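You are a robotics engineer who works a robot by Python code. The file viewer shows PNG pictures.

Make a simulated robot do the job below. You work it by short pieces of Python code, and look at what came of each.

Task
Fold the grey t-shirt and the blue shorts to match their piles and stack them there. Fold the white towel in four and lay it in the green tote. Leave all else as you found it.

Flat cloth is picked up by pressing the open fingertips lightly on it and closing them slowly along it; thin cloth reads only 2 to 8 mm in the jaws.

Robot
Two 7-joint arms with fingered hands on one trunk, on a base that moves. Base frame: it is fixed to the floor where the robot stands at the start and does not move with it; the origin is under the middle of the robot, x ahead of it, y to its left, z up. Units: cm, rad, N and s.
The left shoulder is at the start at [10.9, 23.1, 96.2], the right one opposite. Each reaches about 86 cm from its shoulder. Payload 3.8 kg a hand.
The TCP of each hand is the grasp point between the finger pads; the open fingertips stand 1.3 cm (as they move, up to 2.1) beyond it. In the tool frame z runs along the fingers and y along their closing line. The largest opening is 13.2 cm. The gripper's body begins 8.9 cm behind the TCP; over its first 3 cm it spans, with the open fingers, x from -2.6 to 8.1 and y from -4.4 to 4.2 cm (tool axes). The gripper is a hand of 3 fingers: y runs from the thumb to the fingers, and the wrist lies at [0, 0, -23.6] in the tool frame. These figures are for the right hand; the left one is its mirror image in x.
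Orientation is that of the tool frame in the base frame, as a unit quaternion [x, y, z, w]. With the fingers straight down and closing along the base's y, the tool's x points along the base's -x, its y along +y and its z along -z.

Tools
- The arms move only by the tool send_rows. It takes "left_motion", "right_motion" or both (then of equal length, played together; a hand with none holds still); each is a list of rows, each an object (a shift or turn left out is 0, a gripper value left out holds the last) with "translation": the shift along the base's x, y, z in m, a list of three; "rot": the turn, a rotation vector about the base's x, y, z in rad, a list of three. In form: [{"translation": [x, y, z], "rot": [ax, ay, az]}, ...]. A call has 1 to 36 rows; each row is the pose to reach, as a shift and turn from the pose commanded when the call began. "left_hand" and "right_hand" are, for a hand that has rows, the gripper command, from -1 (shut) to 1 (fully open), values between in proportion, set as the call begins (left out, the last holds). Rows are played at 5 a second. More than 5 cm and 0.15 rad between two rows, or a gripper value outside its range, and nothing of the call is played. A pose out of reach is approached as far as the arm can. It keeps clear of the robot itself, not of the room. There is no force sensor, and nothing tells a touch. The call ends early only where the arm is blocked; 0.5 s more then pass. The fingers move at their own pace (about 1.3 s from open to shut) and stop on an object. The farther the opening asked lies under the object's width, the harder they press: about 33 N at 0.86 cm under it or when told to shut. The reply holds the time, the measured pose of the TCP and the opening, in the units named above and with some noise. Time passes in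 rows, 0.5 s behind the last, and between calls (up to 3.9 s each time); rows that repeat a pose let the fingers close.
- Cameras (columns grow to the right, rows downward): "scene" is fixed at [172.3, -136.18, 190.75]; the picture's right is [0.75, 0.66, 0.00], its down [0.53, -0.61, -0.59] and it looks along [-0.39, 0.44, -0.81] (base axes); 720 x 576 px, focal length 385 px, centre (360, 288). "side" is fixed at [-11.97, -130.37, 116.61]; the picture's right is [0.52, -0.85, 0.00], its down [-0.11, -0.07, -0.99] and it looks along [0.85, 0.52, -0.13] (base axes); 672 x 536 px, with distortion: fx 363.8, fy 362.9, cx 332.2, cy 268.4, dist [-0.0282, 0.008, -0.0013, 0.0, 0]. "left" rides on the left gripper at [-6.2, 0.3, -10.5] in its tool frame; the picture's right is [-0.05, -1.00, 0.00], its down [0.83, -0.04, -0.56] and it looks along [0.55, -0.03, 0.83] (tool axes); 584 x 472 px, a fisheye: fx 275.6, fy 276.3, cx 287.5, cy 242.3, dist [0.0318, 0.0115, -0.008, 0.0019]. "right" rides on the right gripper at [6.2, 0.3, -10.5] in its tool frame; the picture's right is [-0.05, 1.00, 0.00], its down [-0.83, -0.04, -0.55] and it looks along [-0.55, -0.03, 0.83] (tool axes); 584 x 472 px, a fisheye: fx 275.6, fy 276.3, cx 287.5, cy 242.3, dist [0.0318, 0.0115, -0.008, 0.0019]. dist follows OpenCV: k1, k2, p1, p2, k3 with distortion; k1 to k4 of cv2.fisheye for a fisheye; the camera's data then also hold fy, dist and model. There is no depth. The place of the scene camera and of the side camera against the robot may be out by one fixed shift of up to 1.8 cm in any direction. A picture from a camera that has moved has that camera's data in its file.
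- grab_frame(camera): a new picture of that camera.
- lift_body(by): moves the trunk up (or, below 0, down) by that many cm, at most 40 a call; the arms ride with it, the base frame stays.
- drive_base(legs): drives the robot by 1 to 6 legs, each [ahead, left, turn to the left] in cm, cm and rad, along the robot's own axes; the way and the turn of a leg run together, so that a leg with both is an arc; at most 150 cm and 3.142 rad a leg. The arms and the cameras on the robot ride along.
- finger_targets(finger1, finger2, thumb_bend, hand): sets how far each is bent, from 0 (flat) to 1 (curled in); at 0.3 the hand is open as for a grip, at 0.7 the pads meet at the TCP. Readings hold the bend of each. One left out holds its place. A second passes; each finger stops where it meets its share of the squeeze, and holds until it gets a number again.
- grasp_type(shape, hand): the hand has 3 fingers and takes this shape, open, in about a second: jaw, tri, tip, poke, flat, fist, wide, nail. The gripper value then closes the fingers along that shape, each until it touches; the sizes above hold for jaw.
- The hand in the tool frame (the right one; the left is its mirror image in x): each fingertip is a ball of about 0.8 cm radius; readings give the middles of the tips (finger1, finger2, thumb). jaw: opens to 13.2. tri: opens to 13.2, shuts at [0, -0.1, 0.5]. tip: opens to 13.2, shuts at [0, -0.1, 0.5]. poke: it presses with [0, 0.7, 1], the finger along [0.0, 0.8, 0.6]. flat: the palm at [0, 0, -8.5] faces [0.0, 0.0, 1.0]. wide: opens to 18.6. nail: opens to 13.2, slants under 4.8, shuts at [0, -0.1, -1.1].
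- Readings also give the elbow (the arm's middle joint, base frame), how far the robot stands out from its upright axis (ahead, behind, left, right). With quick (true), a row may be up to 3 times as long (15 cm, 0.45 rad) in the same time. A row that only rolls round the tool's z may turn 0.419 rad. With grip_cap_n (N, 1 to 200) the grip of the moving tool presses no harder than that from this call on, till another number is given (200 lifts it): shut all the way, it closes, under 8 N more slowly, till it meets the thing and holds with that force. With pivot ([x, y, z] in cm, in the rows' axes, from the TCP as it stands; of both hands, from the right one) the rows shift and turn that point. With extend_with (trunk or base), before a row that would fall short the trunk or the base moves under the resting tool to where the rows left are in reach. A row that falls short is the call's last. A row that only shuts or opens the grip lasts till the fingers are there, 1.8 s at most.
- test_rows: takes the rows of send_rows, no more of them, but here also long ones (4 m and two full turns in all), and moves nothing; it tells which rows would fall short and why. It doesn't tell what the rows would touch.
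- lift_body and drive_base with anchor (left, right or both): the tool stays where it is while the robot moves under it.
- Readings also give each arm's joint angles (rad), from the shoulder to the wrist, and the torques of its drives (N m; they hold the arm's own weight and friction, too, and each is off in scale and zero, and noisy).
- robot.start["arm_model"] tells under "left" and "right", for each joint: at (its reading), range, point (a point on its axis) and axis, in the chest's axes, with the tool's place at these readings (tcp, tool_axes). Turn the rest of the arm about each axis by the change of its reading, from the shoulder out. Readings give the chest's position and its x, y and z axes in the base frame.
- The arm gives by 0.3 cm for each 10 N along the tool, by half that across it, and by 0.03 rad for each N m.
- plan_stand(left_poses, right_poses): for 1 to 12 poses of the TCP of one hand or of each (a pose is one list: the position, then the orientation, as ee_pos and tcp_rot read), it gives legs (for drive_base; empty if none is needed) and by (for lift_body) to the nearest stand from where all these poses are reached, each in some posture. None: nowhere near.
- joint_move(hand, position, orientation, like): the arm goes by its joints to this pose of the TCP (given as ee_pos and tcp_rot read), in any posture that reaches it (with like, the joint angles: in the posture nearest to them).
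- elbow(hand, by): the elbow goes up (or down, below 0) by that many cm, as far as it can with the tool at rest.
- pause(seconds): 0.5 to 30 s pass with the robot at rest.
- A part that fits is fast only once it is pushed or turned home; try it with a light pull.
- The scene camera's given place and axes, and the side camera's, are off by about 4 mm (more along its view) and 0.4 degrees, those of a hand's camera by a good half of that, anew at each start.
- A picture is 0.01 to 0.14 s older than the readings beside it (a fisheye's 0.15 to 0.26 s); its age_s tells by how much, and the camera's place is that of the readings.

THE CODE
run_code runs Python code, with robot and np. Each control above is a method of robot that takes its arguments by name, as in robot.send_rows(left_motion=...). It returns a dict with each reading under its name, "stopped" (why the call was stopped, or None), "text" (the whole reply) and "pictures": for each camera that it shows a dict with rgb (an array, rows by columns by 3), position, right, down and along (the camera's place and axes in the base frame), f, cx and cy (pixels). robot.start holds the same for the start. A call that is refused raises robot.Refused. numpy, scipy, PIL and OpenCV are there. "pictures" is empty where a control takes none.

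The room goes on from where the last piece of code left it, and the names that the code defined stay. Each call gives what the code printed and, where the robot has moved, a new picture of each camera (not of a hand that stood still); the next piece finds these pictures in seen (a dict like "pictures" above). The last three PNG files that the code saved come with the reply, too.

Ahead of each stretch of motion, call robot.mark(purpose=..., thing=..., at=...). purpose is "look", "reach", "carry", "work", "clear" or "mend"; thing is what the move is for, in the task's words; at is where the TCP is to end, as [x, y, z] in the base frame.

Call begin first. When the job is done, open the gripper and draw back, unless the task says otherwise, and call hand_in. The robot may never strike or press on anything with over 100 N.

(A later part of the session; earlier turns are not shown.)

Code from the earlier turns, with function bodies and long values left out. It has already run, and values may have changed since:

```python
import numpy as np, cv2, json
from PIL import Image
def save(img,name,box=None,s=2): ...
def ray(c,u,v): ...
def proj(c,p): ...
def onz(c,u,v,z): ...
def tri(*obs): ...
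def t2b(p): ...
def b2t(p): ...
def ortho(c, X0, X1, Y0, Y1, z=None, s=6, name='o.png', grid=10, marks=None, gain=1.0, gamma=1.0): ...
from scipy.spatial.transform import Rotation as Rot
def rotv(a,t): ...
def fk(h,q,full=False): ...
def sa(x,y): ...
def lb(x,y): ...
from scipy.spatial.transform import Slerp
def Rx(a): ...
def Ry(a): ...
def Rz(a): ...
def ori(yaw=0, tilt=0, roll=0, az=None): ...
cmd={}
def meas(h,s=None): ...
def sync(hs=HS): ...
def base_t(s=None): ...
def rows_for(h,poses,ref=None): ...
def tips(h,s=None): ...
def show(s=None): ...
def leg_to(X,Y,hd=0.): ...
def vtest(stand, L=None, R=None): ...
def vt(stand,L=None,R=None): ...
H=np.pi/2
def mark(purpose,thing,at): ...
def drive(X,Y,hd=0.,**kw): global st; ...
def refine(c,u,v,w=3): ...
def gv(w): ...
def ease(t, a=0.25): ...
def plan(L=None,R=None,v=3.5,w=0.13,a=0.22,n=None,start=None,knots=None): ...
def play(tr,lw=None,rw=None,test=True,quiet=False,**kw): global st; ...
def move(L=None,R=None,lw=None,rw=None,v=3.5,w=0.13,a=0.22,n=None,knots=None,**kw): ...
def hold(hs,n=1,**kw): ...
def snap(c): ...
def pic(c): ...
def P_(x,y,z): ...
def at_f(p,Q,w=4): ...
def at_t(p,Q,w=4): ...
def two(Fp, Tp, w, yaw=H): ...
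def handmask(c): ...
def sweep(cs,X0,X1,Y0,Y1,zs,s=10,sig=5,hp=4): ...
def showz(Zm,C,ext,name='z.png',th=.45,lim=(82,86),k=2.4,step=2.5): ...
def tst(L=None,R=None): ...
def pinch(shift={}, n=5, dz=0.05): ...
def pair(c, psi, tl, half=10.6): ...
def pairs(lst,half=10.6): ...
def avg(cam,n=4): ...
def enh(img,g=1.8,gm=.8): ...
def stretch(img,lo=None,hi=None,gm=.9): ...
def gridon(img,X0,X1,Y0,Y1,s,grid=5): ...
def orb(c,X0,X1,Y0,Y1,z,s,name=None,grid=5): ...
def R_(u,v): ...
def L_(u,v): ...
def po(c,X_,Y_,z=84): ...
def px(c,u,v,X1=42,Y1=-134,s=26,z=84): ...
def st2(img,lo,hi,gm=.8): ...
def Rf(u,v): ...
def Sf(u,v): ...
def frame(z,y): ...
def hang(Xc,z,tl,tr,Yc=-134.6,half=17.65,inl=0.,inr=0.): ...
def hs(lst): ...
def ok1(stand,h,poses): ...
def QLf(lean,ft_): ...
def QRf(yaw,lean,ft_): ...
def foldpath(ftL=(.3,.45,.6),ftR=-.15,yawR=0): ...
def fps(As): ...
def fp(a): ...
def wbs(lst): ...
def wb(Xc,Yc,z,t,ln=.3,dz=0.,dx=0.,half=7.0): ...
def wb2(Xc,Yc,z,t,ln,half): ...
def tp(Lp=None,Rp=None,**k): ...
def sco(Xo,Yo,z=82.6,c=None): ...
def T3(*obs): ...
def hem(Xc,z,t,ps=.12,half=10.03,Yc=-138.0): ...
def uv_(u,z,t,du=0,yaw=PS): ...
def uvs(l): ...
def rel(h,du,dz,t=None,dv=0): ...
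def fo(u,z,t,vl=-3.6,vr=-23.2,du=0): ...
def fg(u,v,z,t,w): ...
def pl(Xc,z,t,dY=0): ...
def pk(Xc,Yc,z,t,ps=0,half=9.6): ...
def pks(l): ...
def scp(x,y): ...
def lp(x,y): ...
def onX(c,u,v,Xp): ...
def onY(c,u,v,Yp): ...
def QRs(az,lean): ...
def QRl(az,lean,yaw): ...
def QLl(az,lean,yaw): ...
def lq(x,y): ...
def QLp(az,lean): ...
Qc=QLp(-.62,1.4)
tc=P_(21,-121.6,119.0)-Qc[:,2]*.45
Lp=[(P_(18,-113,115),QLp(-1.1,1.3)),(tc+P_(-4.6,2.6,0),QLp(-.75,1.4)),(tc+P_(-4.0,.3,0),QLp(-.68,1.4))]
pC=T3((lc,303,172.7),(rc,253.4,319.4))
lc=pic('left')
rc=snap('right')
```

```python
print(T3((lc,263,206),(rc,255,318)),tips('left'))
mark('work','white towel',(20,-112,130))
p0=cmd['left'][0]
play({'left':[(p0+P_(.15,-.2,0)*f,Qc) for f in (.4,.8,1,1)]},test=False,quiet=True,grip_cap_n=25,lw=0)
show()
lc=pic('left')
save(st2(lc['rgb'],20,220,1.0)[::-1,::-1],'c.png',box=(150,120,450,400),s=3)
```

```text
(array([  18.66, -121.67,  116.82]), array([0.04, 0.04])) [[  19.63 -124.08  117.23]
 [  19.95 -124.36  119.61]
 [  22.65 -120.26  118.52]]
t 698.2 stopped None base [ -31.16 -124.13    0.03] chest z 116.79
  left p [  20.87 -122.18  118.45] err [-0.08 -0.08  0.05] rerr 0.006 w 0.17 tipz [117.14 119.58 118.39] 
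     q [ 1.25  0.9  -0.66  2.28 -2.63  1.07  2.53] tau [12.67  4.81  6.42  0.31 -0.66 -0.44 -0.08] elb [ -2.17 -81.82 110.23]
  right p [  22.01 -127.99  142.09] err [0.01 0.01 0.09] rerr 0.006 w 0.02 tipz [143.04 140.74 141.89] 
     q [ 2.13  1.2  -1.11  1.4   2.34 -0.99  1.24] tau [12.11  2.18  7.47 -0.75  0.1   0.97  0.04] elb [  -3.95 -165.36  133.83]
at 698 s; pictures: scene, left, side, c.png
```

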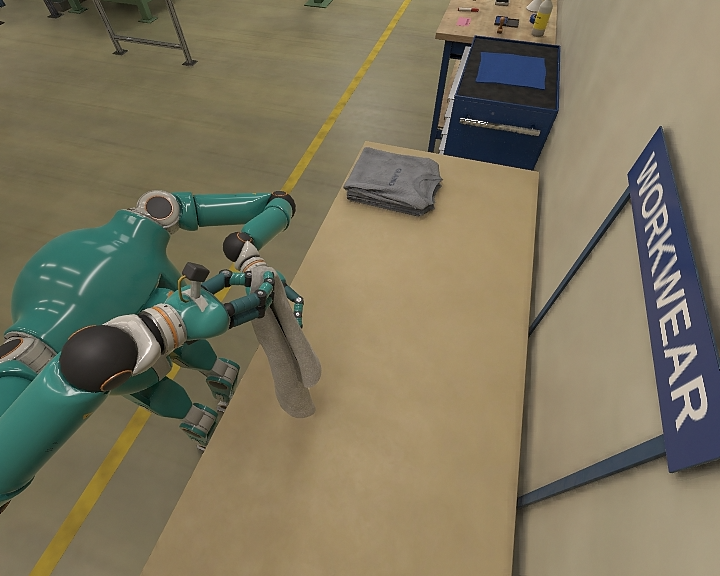

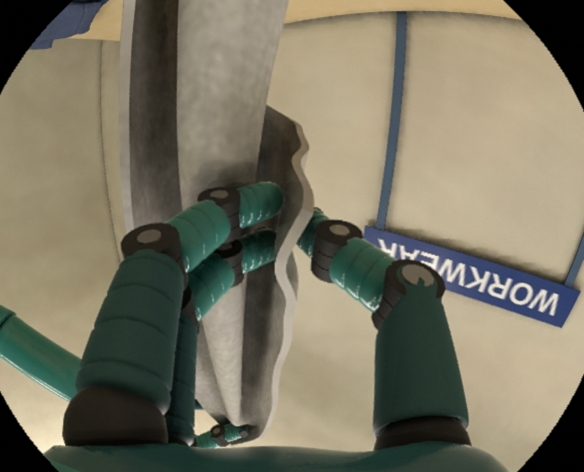

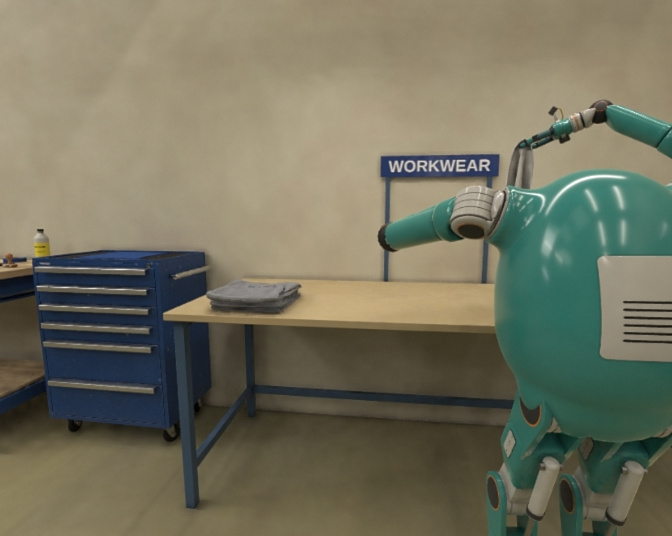

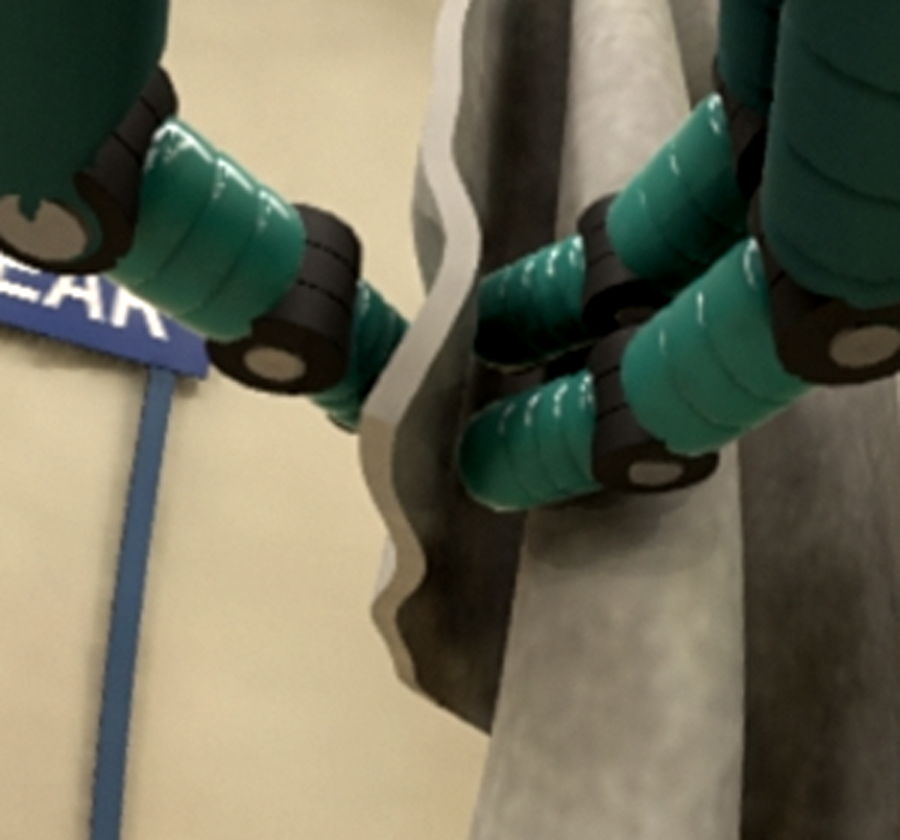

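```python
def QLt(t,ln=.2): return Ry(-t)@Rx(-ln)@ori(H,0)
def QRt(t,ln): return Ry(-t)@Rx(ln)@ori(-H,0)
def sl(Qa,Qb,f): return Slerp([0,1],Rot.from_matrix([Qa,Qb]))(f).as_matrix()
QL0,QR0=cmd['left'][1],cmd['right'][1]
Lp=[];Rp=[]
for f,ang,d,c in ((.35,.75,23.3,(20,-124.7,132.3)),(.7,1.2,23.5,(18,-124.3,134)),(1,H,24.0,(16,-124,134.5))):
    dv=P_(0,np.sin(ang),-np.cos(ang))*d/2
    Lp.append((P_(*c)+dv,sl(QL0,QLt(.95),f))); Rp.append((P_(*c)-dv,sl(QR0,QRt(.3,1.1),f)))
r=tp(Lp,Rp); print(r); assert 'every row' in r[1]
move(L=Lp,R=Rp,v=2,w=.1)
sc=avg('scene',2)
save(st2(sc['rgb'],30,200,1.0),'a.png',box=(170,200,400,460),s=4)
```

```text
(14, 'every row is in reach')
t 706.8 stopped None base [ -31.16 -124.13    0.03] chest z 116.8
  left p [  15.88 -112.11  134.52] err [-0.12 -0.11  0.02] rerr 0.006 w 0.0 tipz [133.55 133.92 134.8 ] 
     q [ 2.07  1.17 -0.81  1.99 -1.72  1.62  1.19] tau [11.55  2.22  4.89 -3.65 -0.78 -0.15 -0.12] elb [ -5.76 -81.68 133.2 ]
  right p [  16.11 -135.81  134.49] err [ 0.11  0.19 -0.01] rerr 0.005 w 0.02 tipz [135.46 133.4  134.05] 
     q [ 1.8   1.41 -0.87  1.58  2.54 -1.18  0.63] tau [10.22  4.12  7.27 -0.73  0.17  0.68 -0.06] elb [  -7.34 -171.85  128.34]
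at 707 s; pictures: scene, right, left, side, a.png
```

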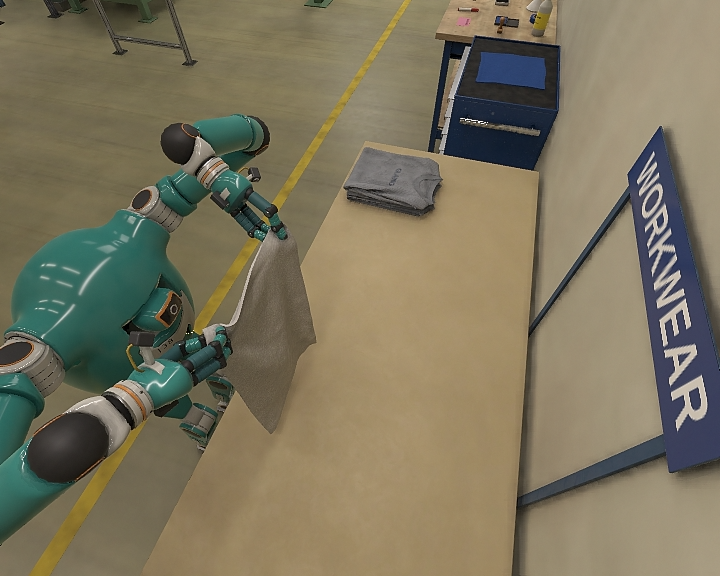

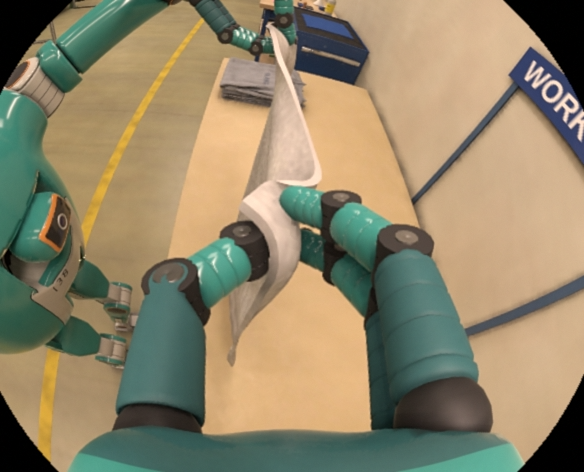

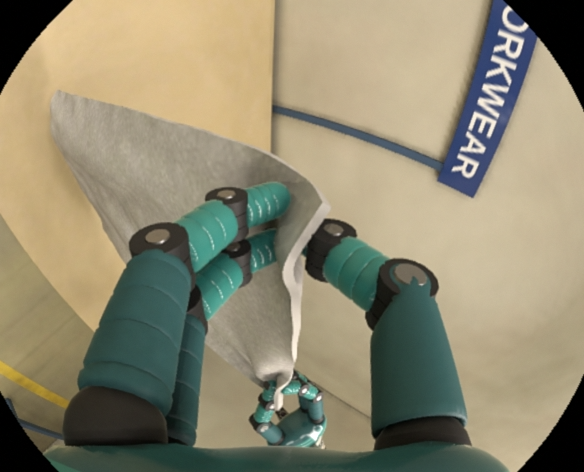

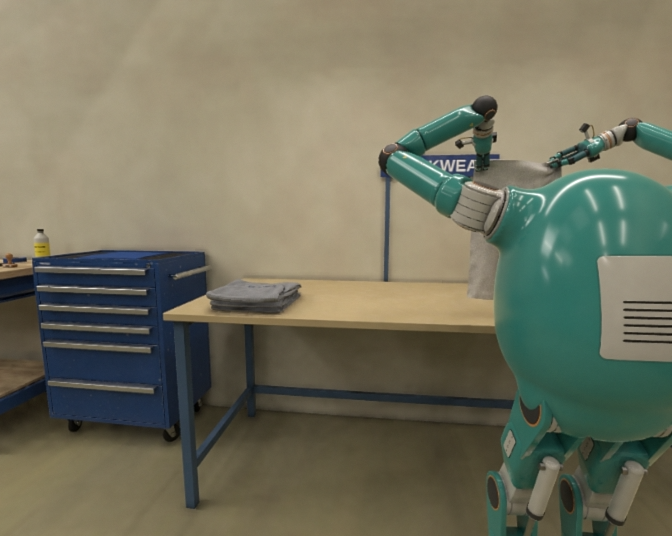

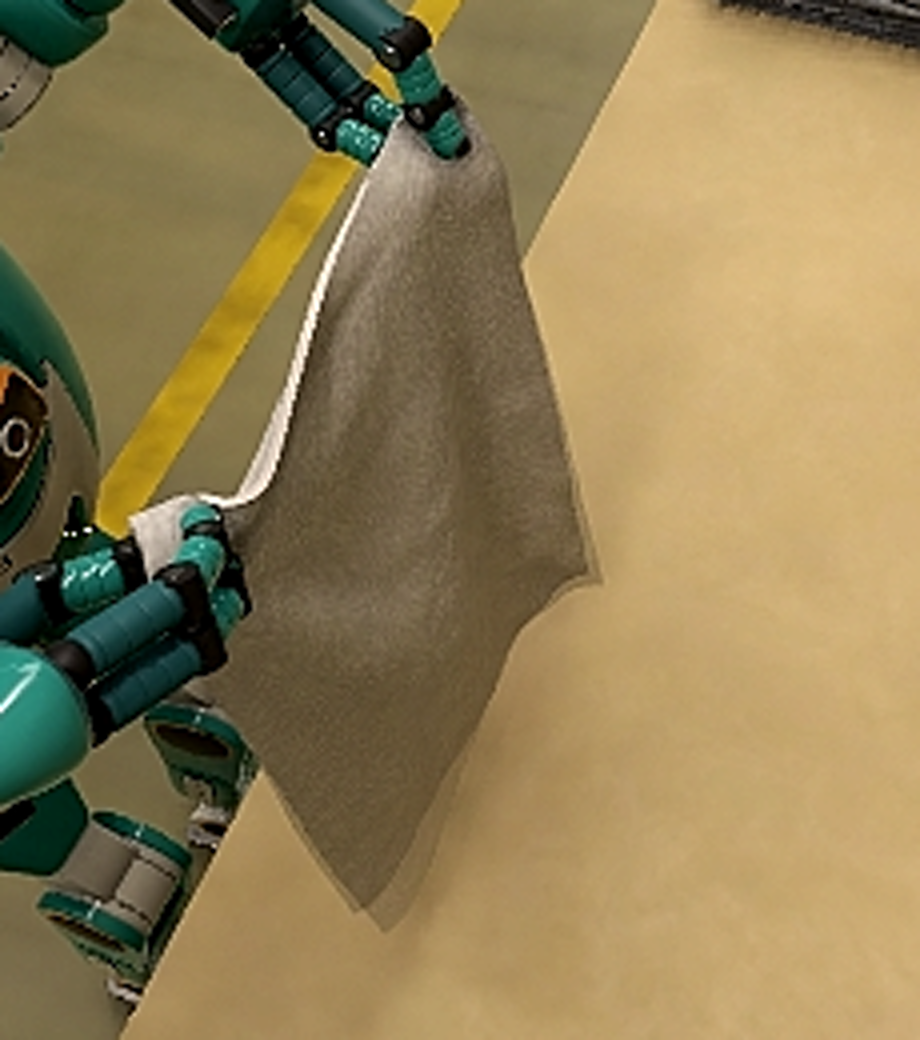

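```python
sc=avg('scene',5); lc=avg('left',2); rc=avg('right',2); sd=avg('side',4)
save(st2(sc['rgb'],30,200,1.0),'a.png',box=(200,210,340,450),s=5)
save(np.hstack([st2(lc['rgb'],20,220,1.0)[60:420,30:350],st2(rc['rgb'],20,220,1.0)[20:380,150:400]]),'b.png',s=3)
save(st2(sd['rgb'],40,200,1.0),'c.png',box=(455,140,585,310),s=6)
```

```text
at 711 s; pictures: a.png, b.png, c.png
```

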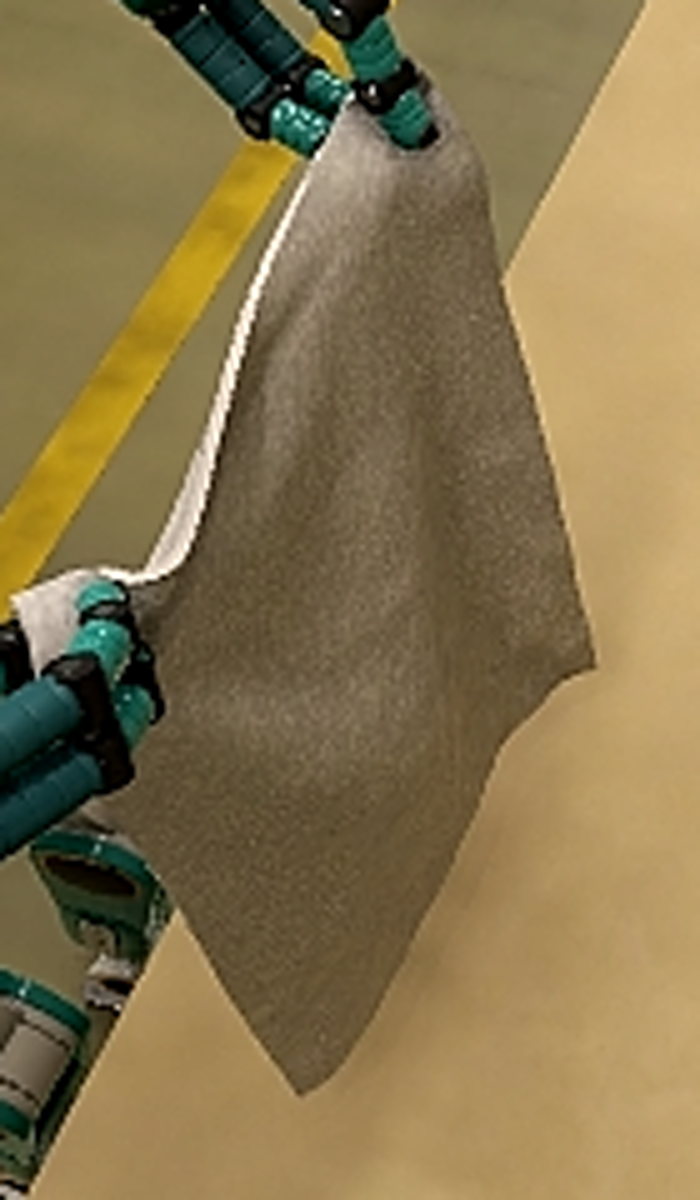

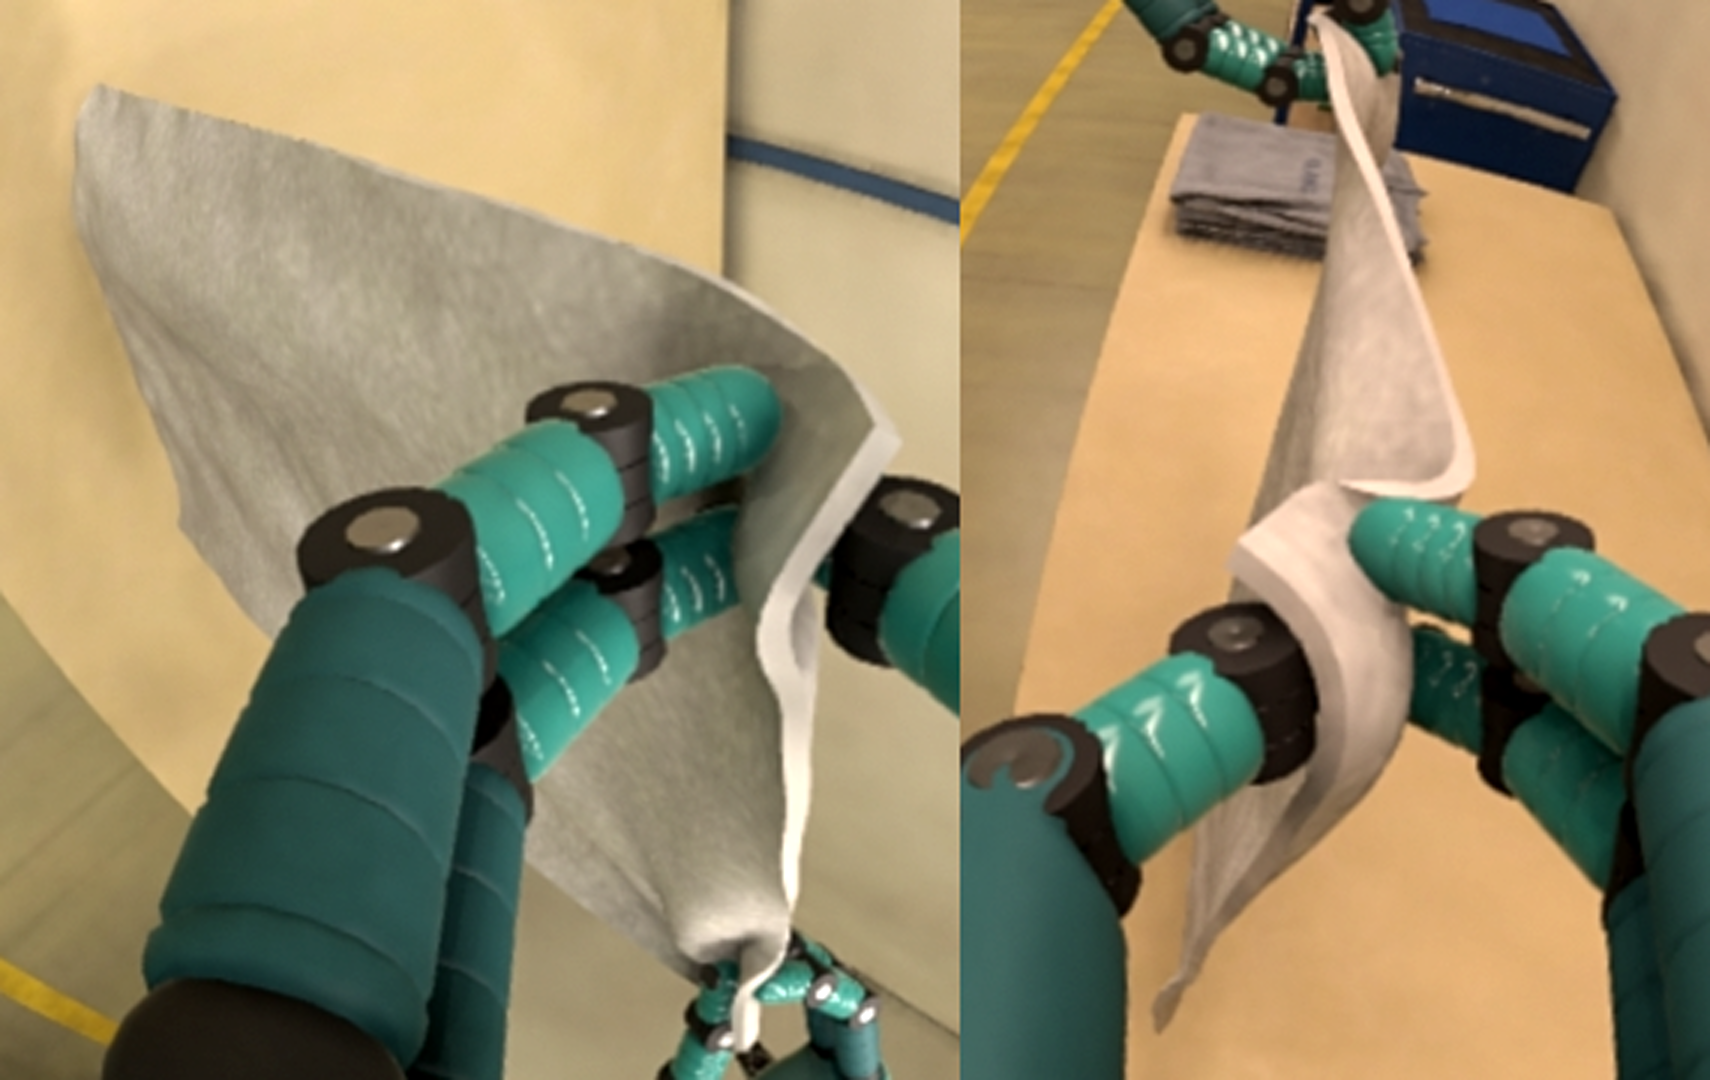

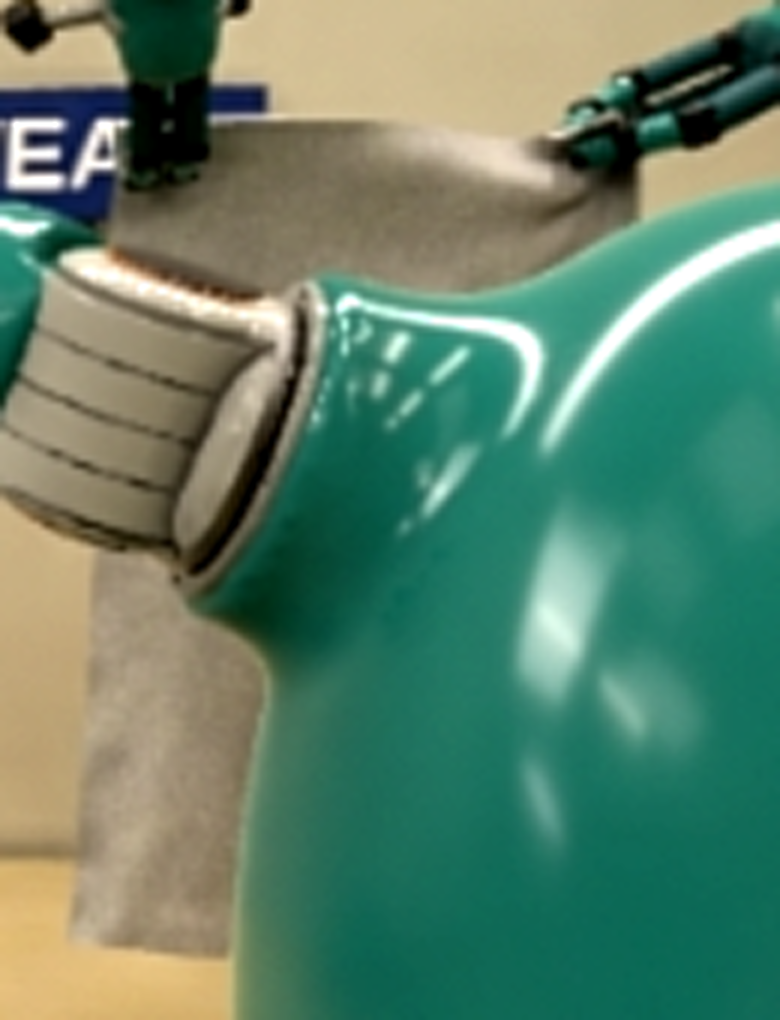

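```python
print('A',T3((sc,319,343),(lc,63.3,88.5),(sd,466.8,296.3)))
print('B',T3((sc,260.2,429.3),(lc,89.6,235),(rc,216,364)))
print('C',T3((lc,328,205),(rc,269,24)))
print('D',T3((sc,202.5,329),(rc,241,202)))
def tw(Xc,z,tl,tr_,ln,half=12.4,Yc=-124,dz=0,dx=0): return (P_(Xc-dx/2,Yc+half,z),QLt(tl)),(P_(Xc+dx/2,Yc-half,z+dz),QRt(tr_,ln))
def tws(l):
    w=[tw(*a) for a in l]; return dict(L=[x[0] for x in w],R=[x[1] for x in w])
p=tws([(11,132,.8,.2,1.1),(11.5,128,.7,.1,1.1),(19,120,.55,.1,1.05),(32,107,.45,.15,1.0),(43,97,.55,.4,.85)])
print(tp(p['L'],p['R']))
```

```text
A (array([  18.87, -110.47,   88.05]), array([0.3 , 0.47, 0.58]))
B (array([  13.39, -138.27,   87.65]), array([0.06, 0.21, 0.2 ]))
C (array([  14.94, -109.73,  135.7 ]), array([0.83, 0.83]))
D (array([  13.69, -136.43,  136.79]), array([0.1, 0.1]))
(20, 'right hand would fall short: row 18, 19, 20 (row 18: the arm is stretched; short by 1.0 cm and 0.017 rad; the last pose is in reach with the trunk moved by -5.0 cm; with extend_with the robot looks for a place from which the rows are in reach)')
at 711 s; pictures: scene, side
```

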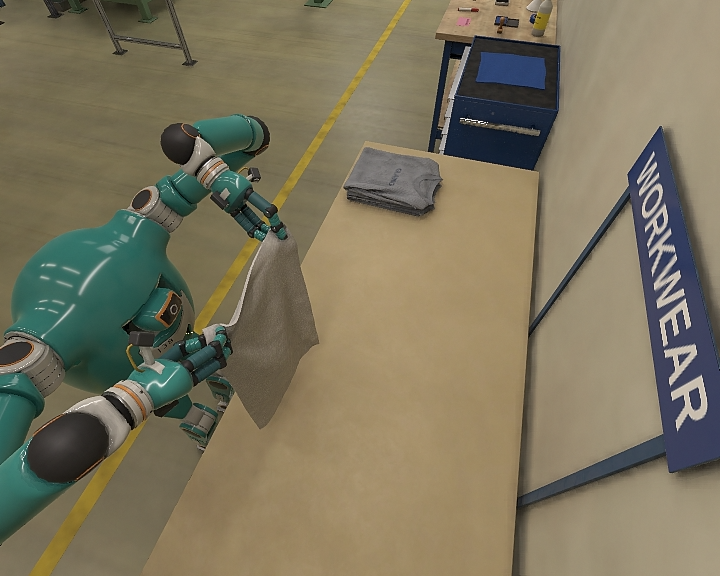

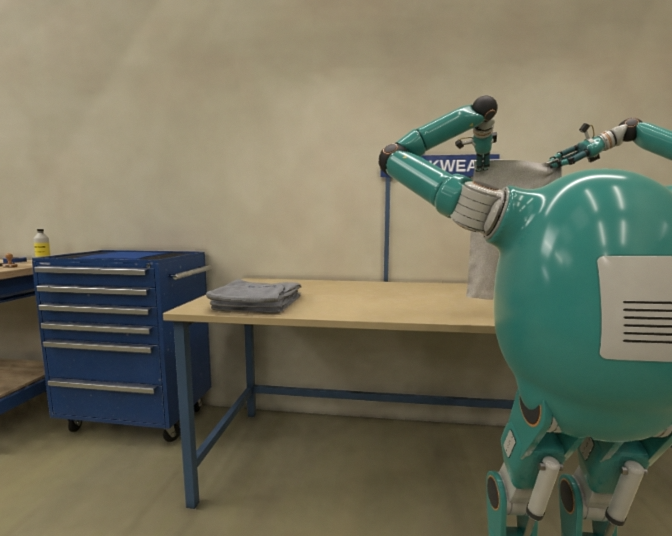

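```python
for x0 in (7,9):
    p=tws([(x0,132,.75,.15,1.1),(x0+.5,128.7,.65,.1,1.1),(x0+8.5,122.3,.55,.1,1.05),(x0+23,108.5,.45,.15,1.0)])
    print(x0,tp(p['L'],p['R']))
p2=tws([(36,105,.45,.15,.95),(26,99,.5,.3,.85),(15,86.5,.55,.45,.7)])
print(vt((-20,-124,0),L=p2['L'],R=p2['R']))
```

```text
7 (16, 'every row is in reach')
9 (16, 'every row is in reach')
left hand would fall short: row 3 (row 3: joint 4, 5, 6 at its end (1 is at the shoulder); short by 3.9 cm and 0.017 rad; the last pose is in reach with the trunk moved by -30.0 cm; with extend_with the robot looks for a place from which the rows are in reach)
at 711 s; pictures: scene, side
```

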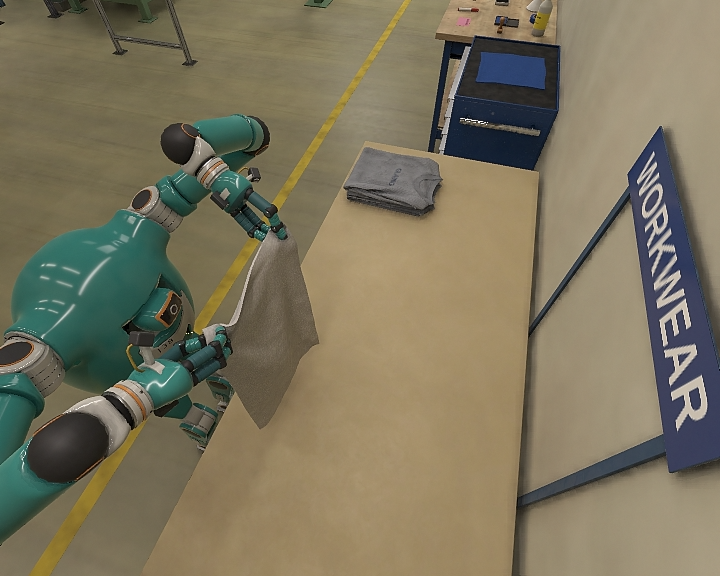

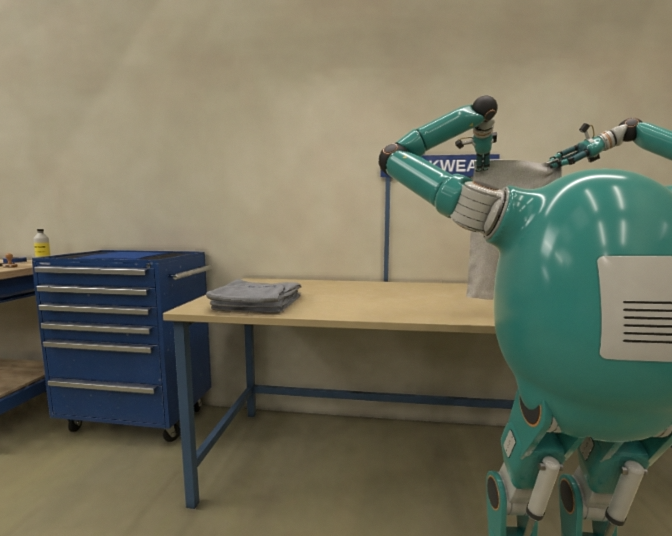

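```python
mark('work','white towel',(44,-136.5,105))
p=tws([(7.5,133,.75,.15,1.1,12.3),(7.5,130.6,.68,.1,1.1,12.4),(10,128.2,.62,.1,1.08,12.5),(16.5,122.8,.55,.1,1.05,12.5),(36,105,.5,.25,.95,12.5)])
r=tp(p['L'],p['R'],knots=[5,1.8,2,3.5,8]); print(r); assert 'every row' in r[1]
move(**p,knots=[5,1.8,2,3.5,8],quiet=True)
sc=avg('scene',2)
a=ortho(sc,-5,55,-150,-100,z=82.4,s=14,name=None,grid=0,gain=1.4); Image.fromarray(gridon(a,-5,55,-150,-100,14,5)).save('a.png')
```

```text
(27, 'every row is in reach')
at 717 s; pictures: scene, right, left, side, a.png
```

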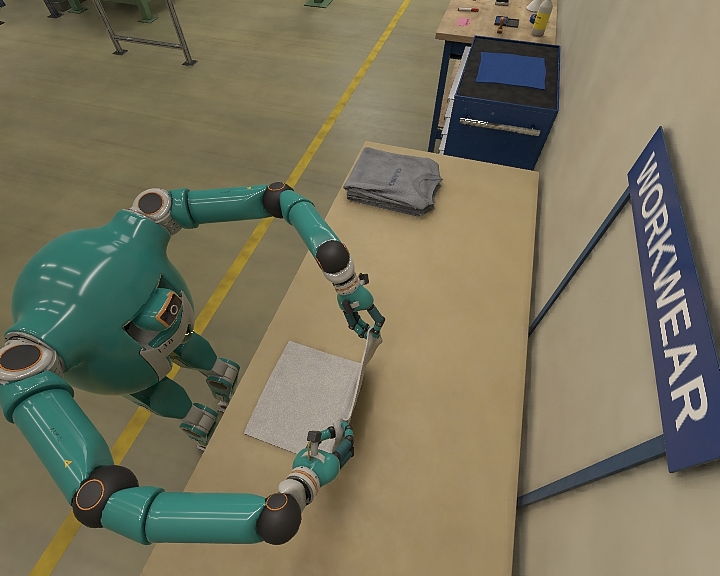

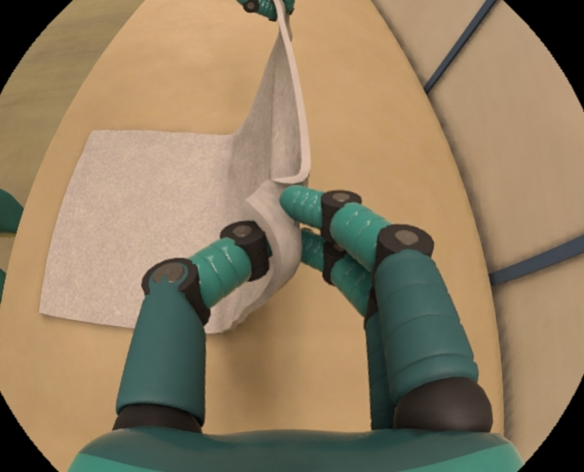

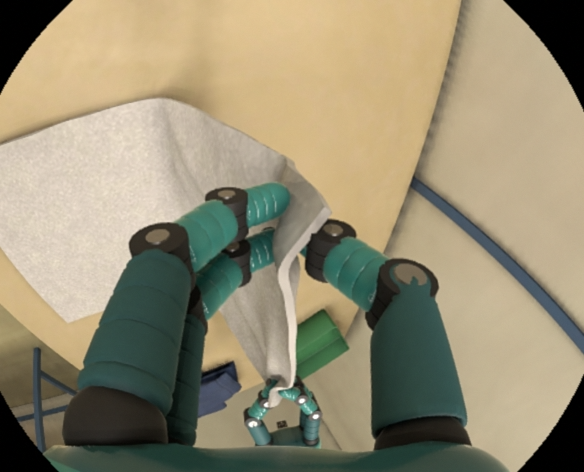

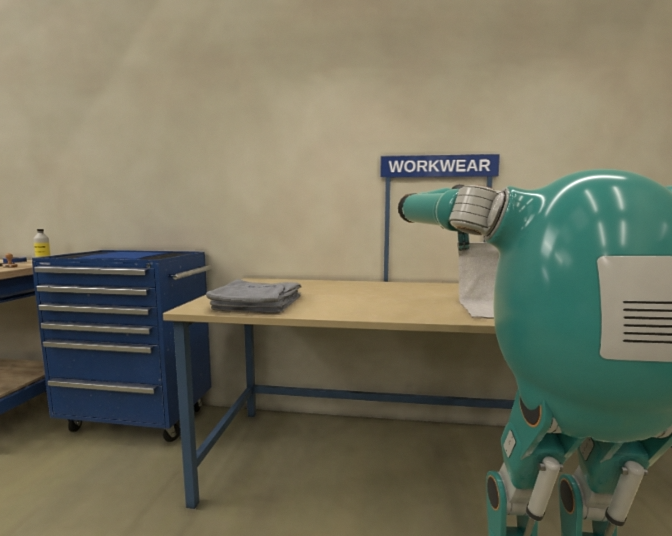

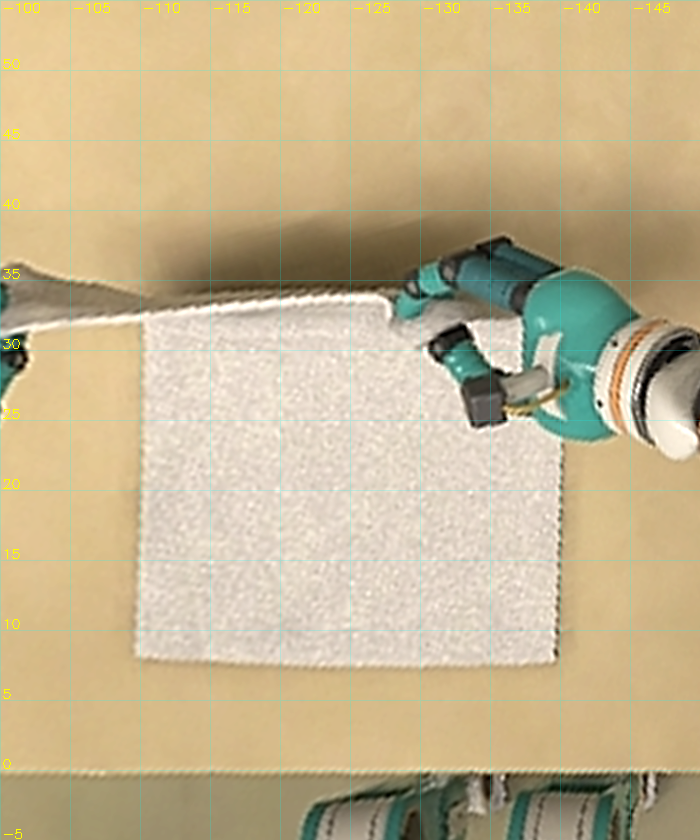

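```python
mark('work','white towel',(10.3,-137.2,85.6))
p=tws([(28,103.3,.45,.25,.9,12.55,-124.2),(18.5,97.3,.5,.35,.82,12.6,-124.35),(12.5,89.8,.55,.45,.75,12.65,-124.45),(10.4,85.8,.6,.5,.7,12.7,-124.5,0,.3)])
r=tp(p['L'],p['R']); print(r); assert 'every row' in r[1]
move(**p,v=2.4)
sc=avg('scene',3); lc=avg('left',2); rc=avg('right',2)
a=ortho(sc,0,40,-148,-102,z=82.8,s=20,name=None,grid=0,gain=1.4); Image.fromarray(gridon(a,0,40,-148,-102,20,5)).save('a.png')
save(np.hstack([st2(lc['rgb'],20,220,1.0)[20:400,100:520],st2(rc['rgb'],20,220,1.0)[20:400,100:520]]),'b.png',s=2.3)
```

```text
(13, 'every row is in reach')
t 721.3 stopped None base [ -31.16 -124.13    0.03] chest z 116.67
  left p [  10.17 -112.06   85.67] err [-0.08 -0.26 -0.13] rerr 0.004 w 0.0 tipz [84.65 85.09 85.66] 
     q [ 1.15  1.04 -1.28  2.38 -2.61  1.3   1.6 ] tau [ 9.88  7.37  5.15  0.63 -0.65  0.85 -0.17] elb [ -5.87 -77.86 108.62]
  right p [  10.69 -136.98   85.79] err [ 0.14  0.22 -0.01] rerr 0.010 w 0.02 tipz [86.39 85.05 85.22] 
     q [ 1.04  1.4  -1.33  2.23  0.91 -0.35  1.21] tau [ 7.65 10.05  5.8   1.34 -0.28 -0.21 -0.05] elb [ -10.99 -176.14  114.18]
at 721 s; pictures: scene, right, left, side, a.png, b.png
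```

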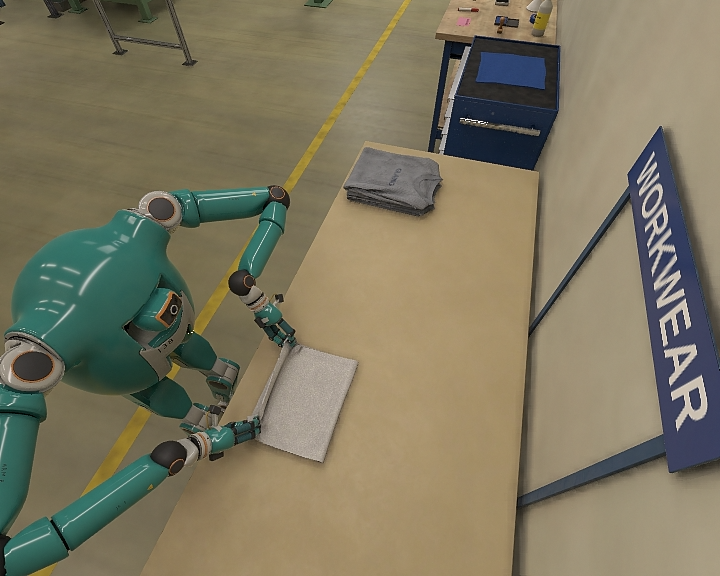

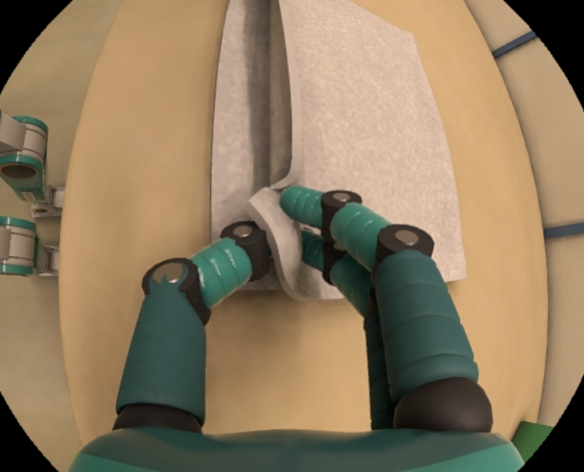

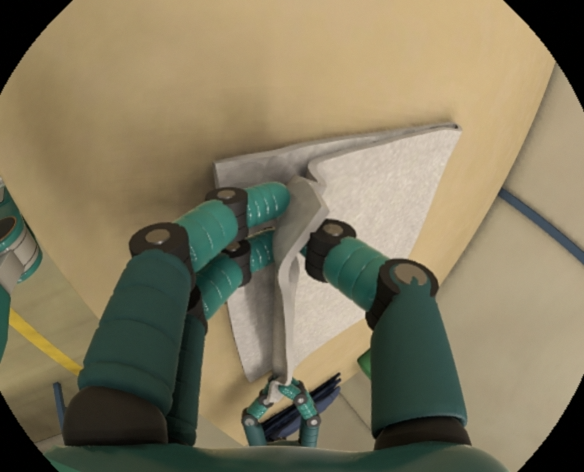

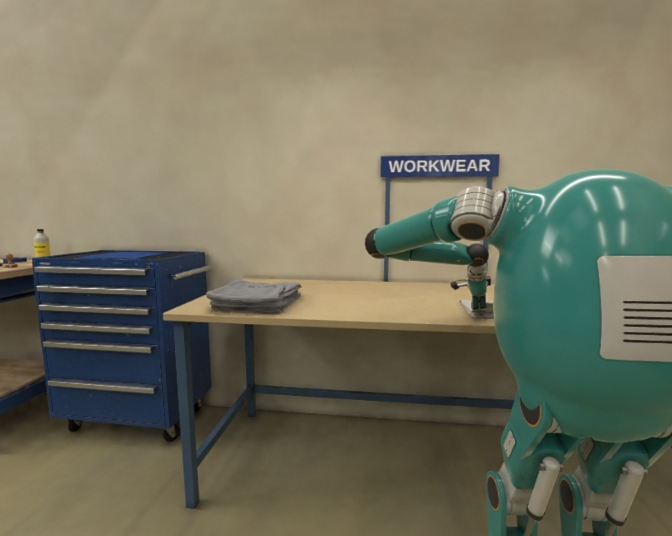

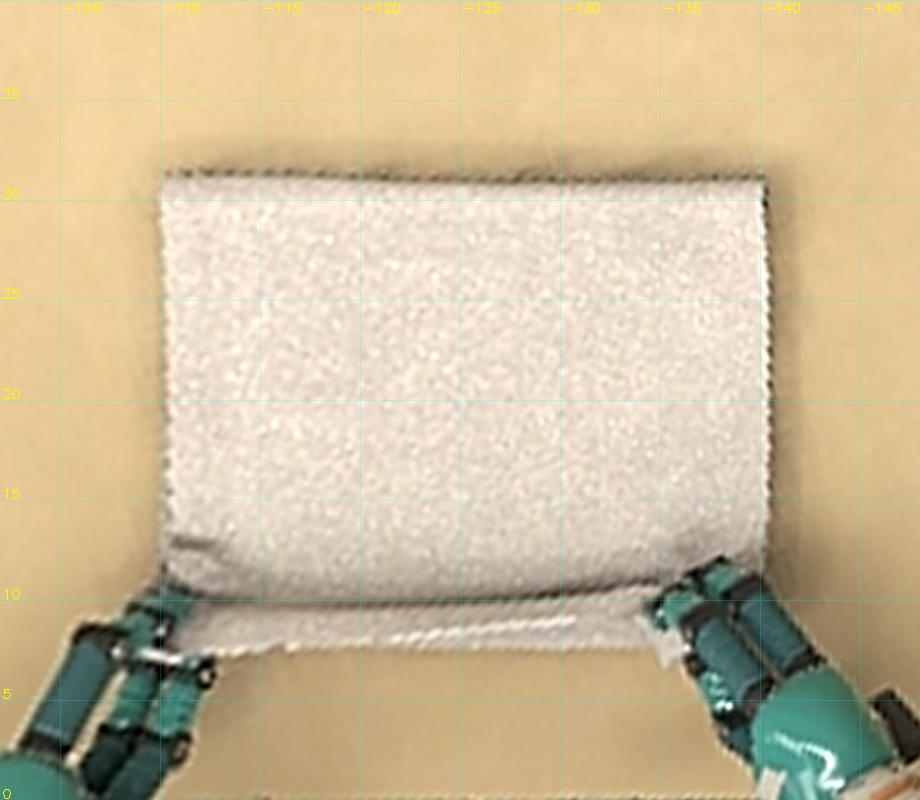

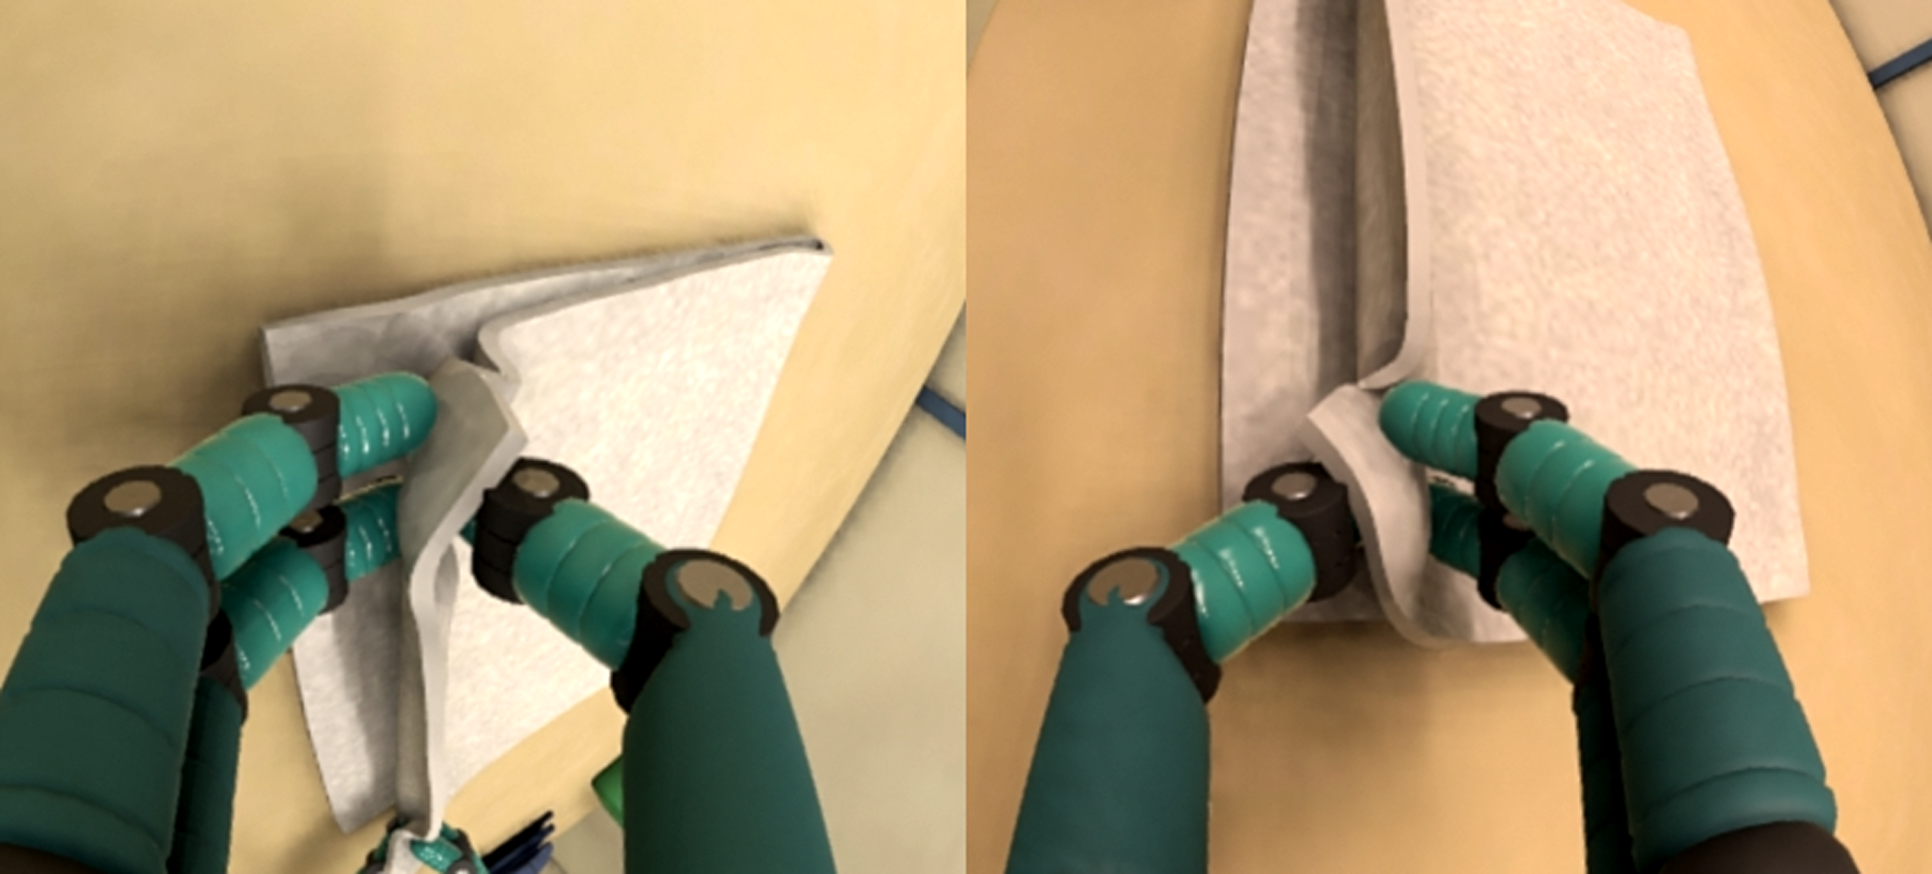

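```python
p=tws([(8.7,84.9,.55,.5,.7,12.75,-124.5,0.1,.3)])
p2=tws([(7.4,85.3,.52,.5,.7,12.9,-124.5,0.1,.3)])
p3=tws([(5.6,87,.4,.4,.65,13.3,-124.5,0,.3),(7,93,.15,.2,.5,13.3,-124.5,0,.3)])
print(tst(L=p['L']+p2['L']+p3['L'],R=p['R']+p2['R']+p3['R']))
# second fold: which way?
for stand in ((-31,-124,0),(-27,-124,0)):
  for nm,L_,R_ in (('right over left, left far',[(P_(28,-138,83.6),ori(0,0)),(P_(28,-125,96),ori(0,0)),(P_(28,-113,85),Rx(-.4)@ori(0,0))],[(P_(10.5,-138,83.6),ori(0,0)),(P_(10.5,-125,96),ori(0,0)),(P_(10.5,-113,85),Rx(-.4)@ori(0,0))]),
                 ('left over right, right far',[(P_(10.5,-112,83.6),ori(0,0)),(P_(10.5,-125,96),ori(0,0)),(P_(10.5,-137,85),Rx(.4)@ori(0,0))],[(P_(28,-112,83.6),ori(0,0)),(P_(28,-125,96),ori(0,0)),(P_(28,-137,85),Rx(.4)@ori(0,0))]),
                 ('left over right, left far',[(P_(28,-112,83.6),ori(0,0)),(P_(28,-125,96),ori(0,0)),(P_(28,-137,85),Rx(.4)@ori(0,0))],[(P_(10.5,-112,83.6),ori(0,0)),(P_(10.5,-125,96),ori(0,0)),(P_(10.5,-137,85),Rx(.4)@ori(0,0))])):
    print(stand,nm,vt(stand,L=L_,R=R_)[:200])
```

```text
every row is in reach
(-31, -124, 0) right over left, left far left hand would fall short: row 1, 2 (row 1: the arm is stretched; short by 3.5 cm and 0.175 rad; another posture of the arm reaches the last pose; with extend_with the robot looks for a place from wh
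(-31, -124, 0) left over right, right far right hand would fall short: row 1, 2 (row 1: the arm is stretched; short by 3.1 cm and 0.157 rad; another posture of the arm reaches the last pose; with extend_with the robot looks for a place from w
(-31, -124, 0) left over right, left far left hand would fall short: row 3 (row 3: the arm is stretched; short by 12.0 cm and 0.314 rad; no clear posture reaches the last pose from here; it does with the base 7.1 cm ahead and -7.1 to the lef
(-27, -124, 0) right over left, left far left hand would fall short: row 1 (row 1: the arm is stretched; short by 1.2 cm and 0.052 rad; another posture of the arm reaches the last pose; with extend_with the robot looks for a place from which
(-27, -124, 0) left over right, right far right hand would fall short: row 1 (row 1: the arm is stretched; short by 0.4 cm and 0.017 rad; another posture of the arm reaches the last pose; with extend_with the robot looks for a place from whic
(-27, -124, 0) left over right, left far left hand would fall short: row 3 (row 3: the arm is stretched; short by 7.6 cm and 0.192 rad; no clear posture reaches the last pose from here; it does with the base 10.0 cm ahead and 0.0 to the left
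at 721 s; pictures: scene, side
```

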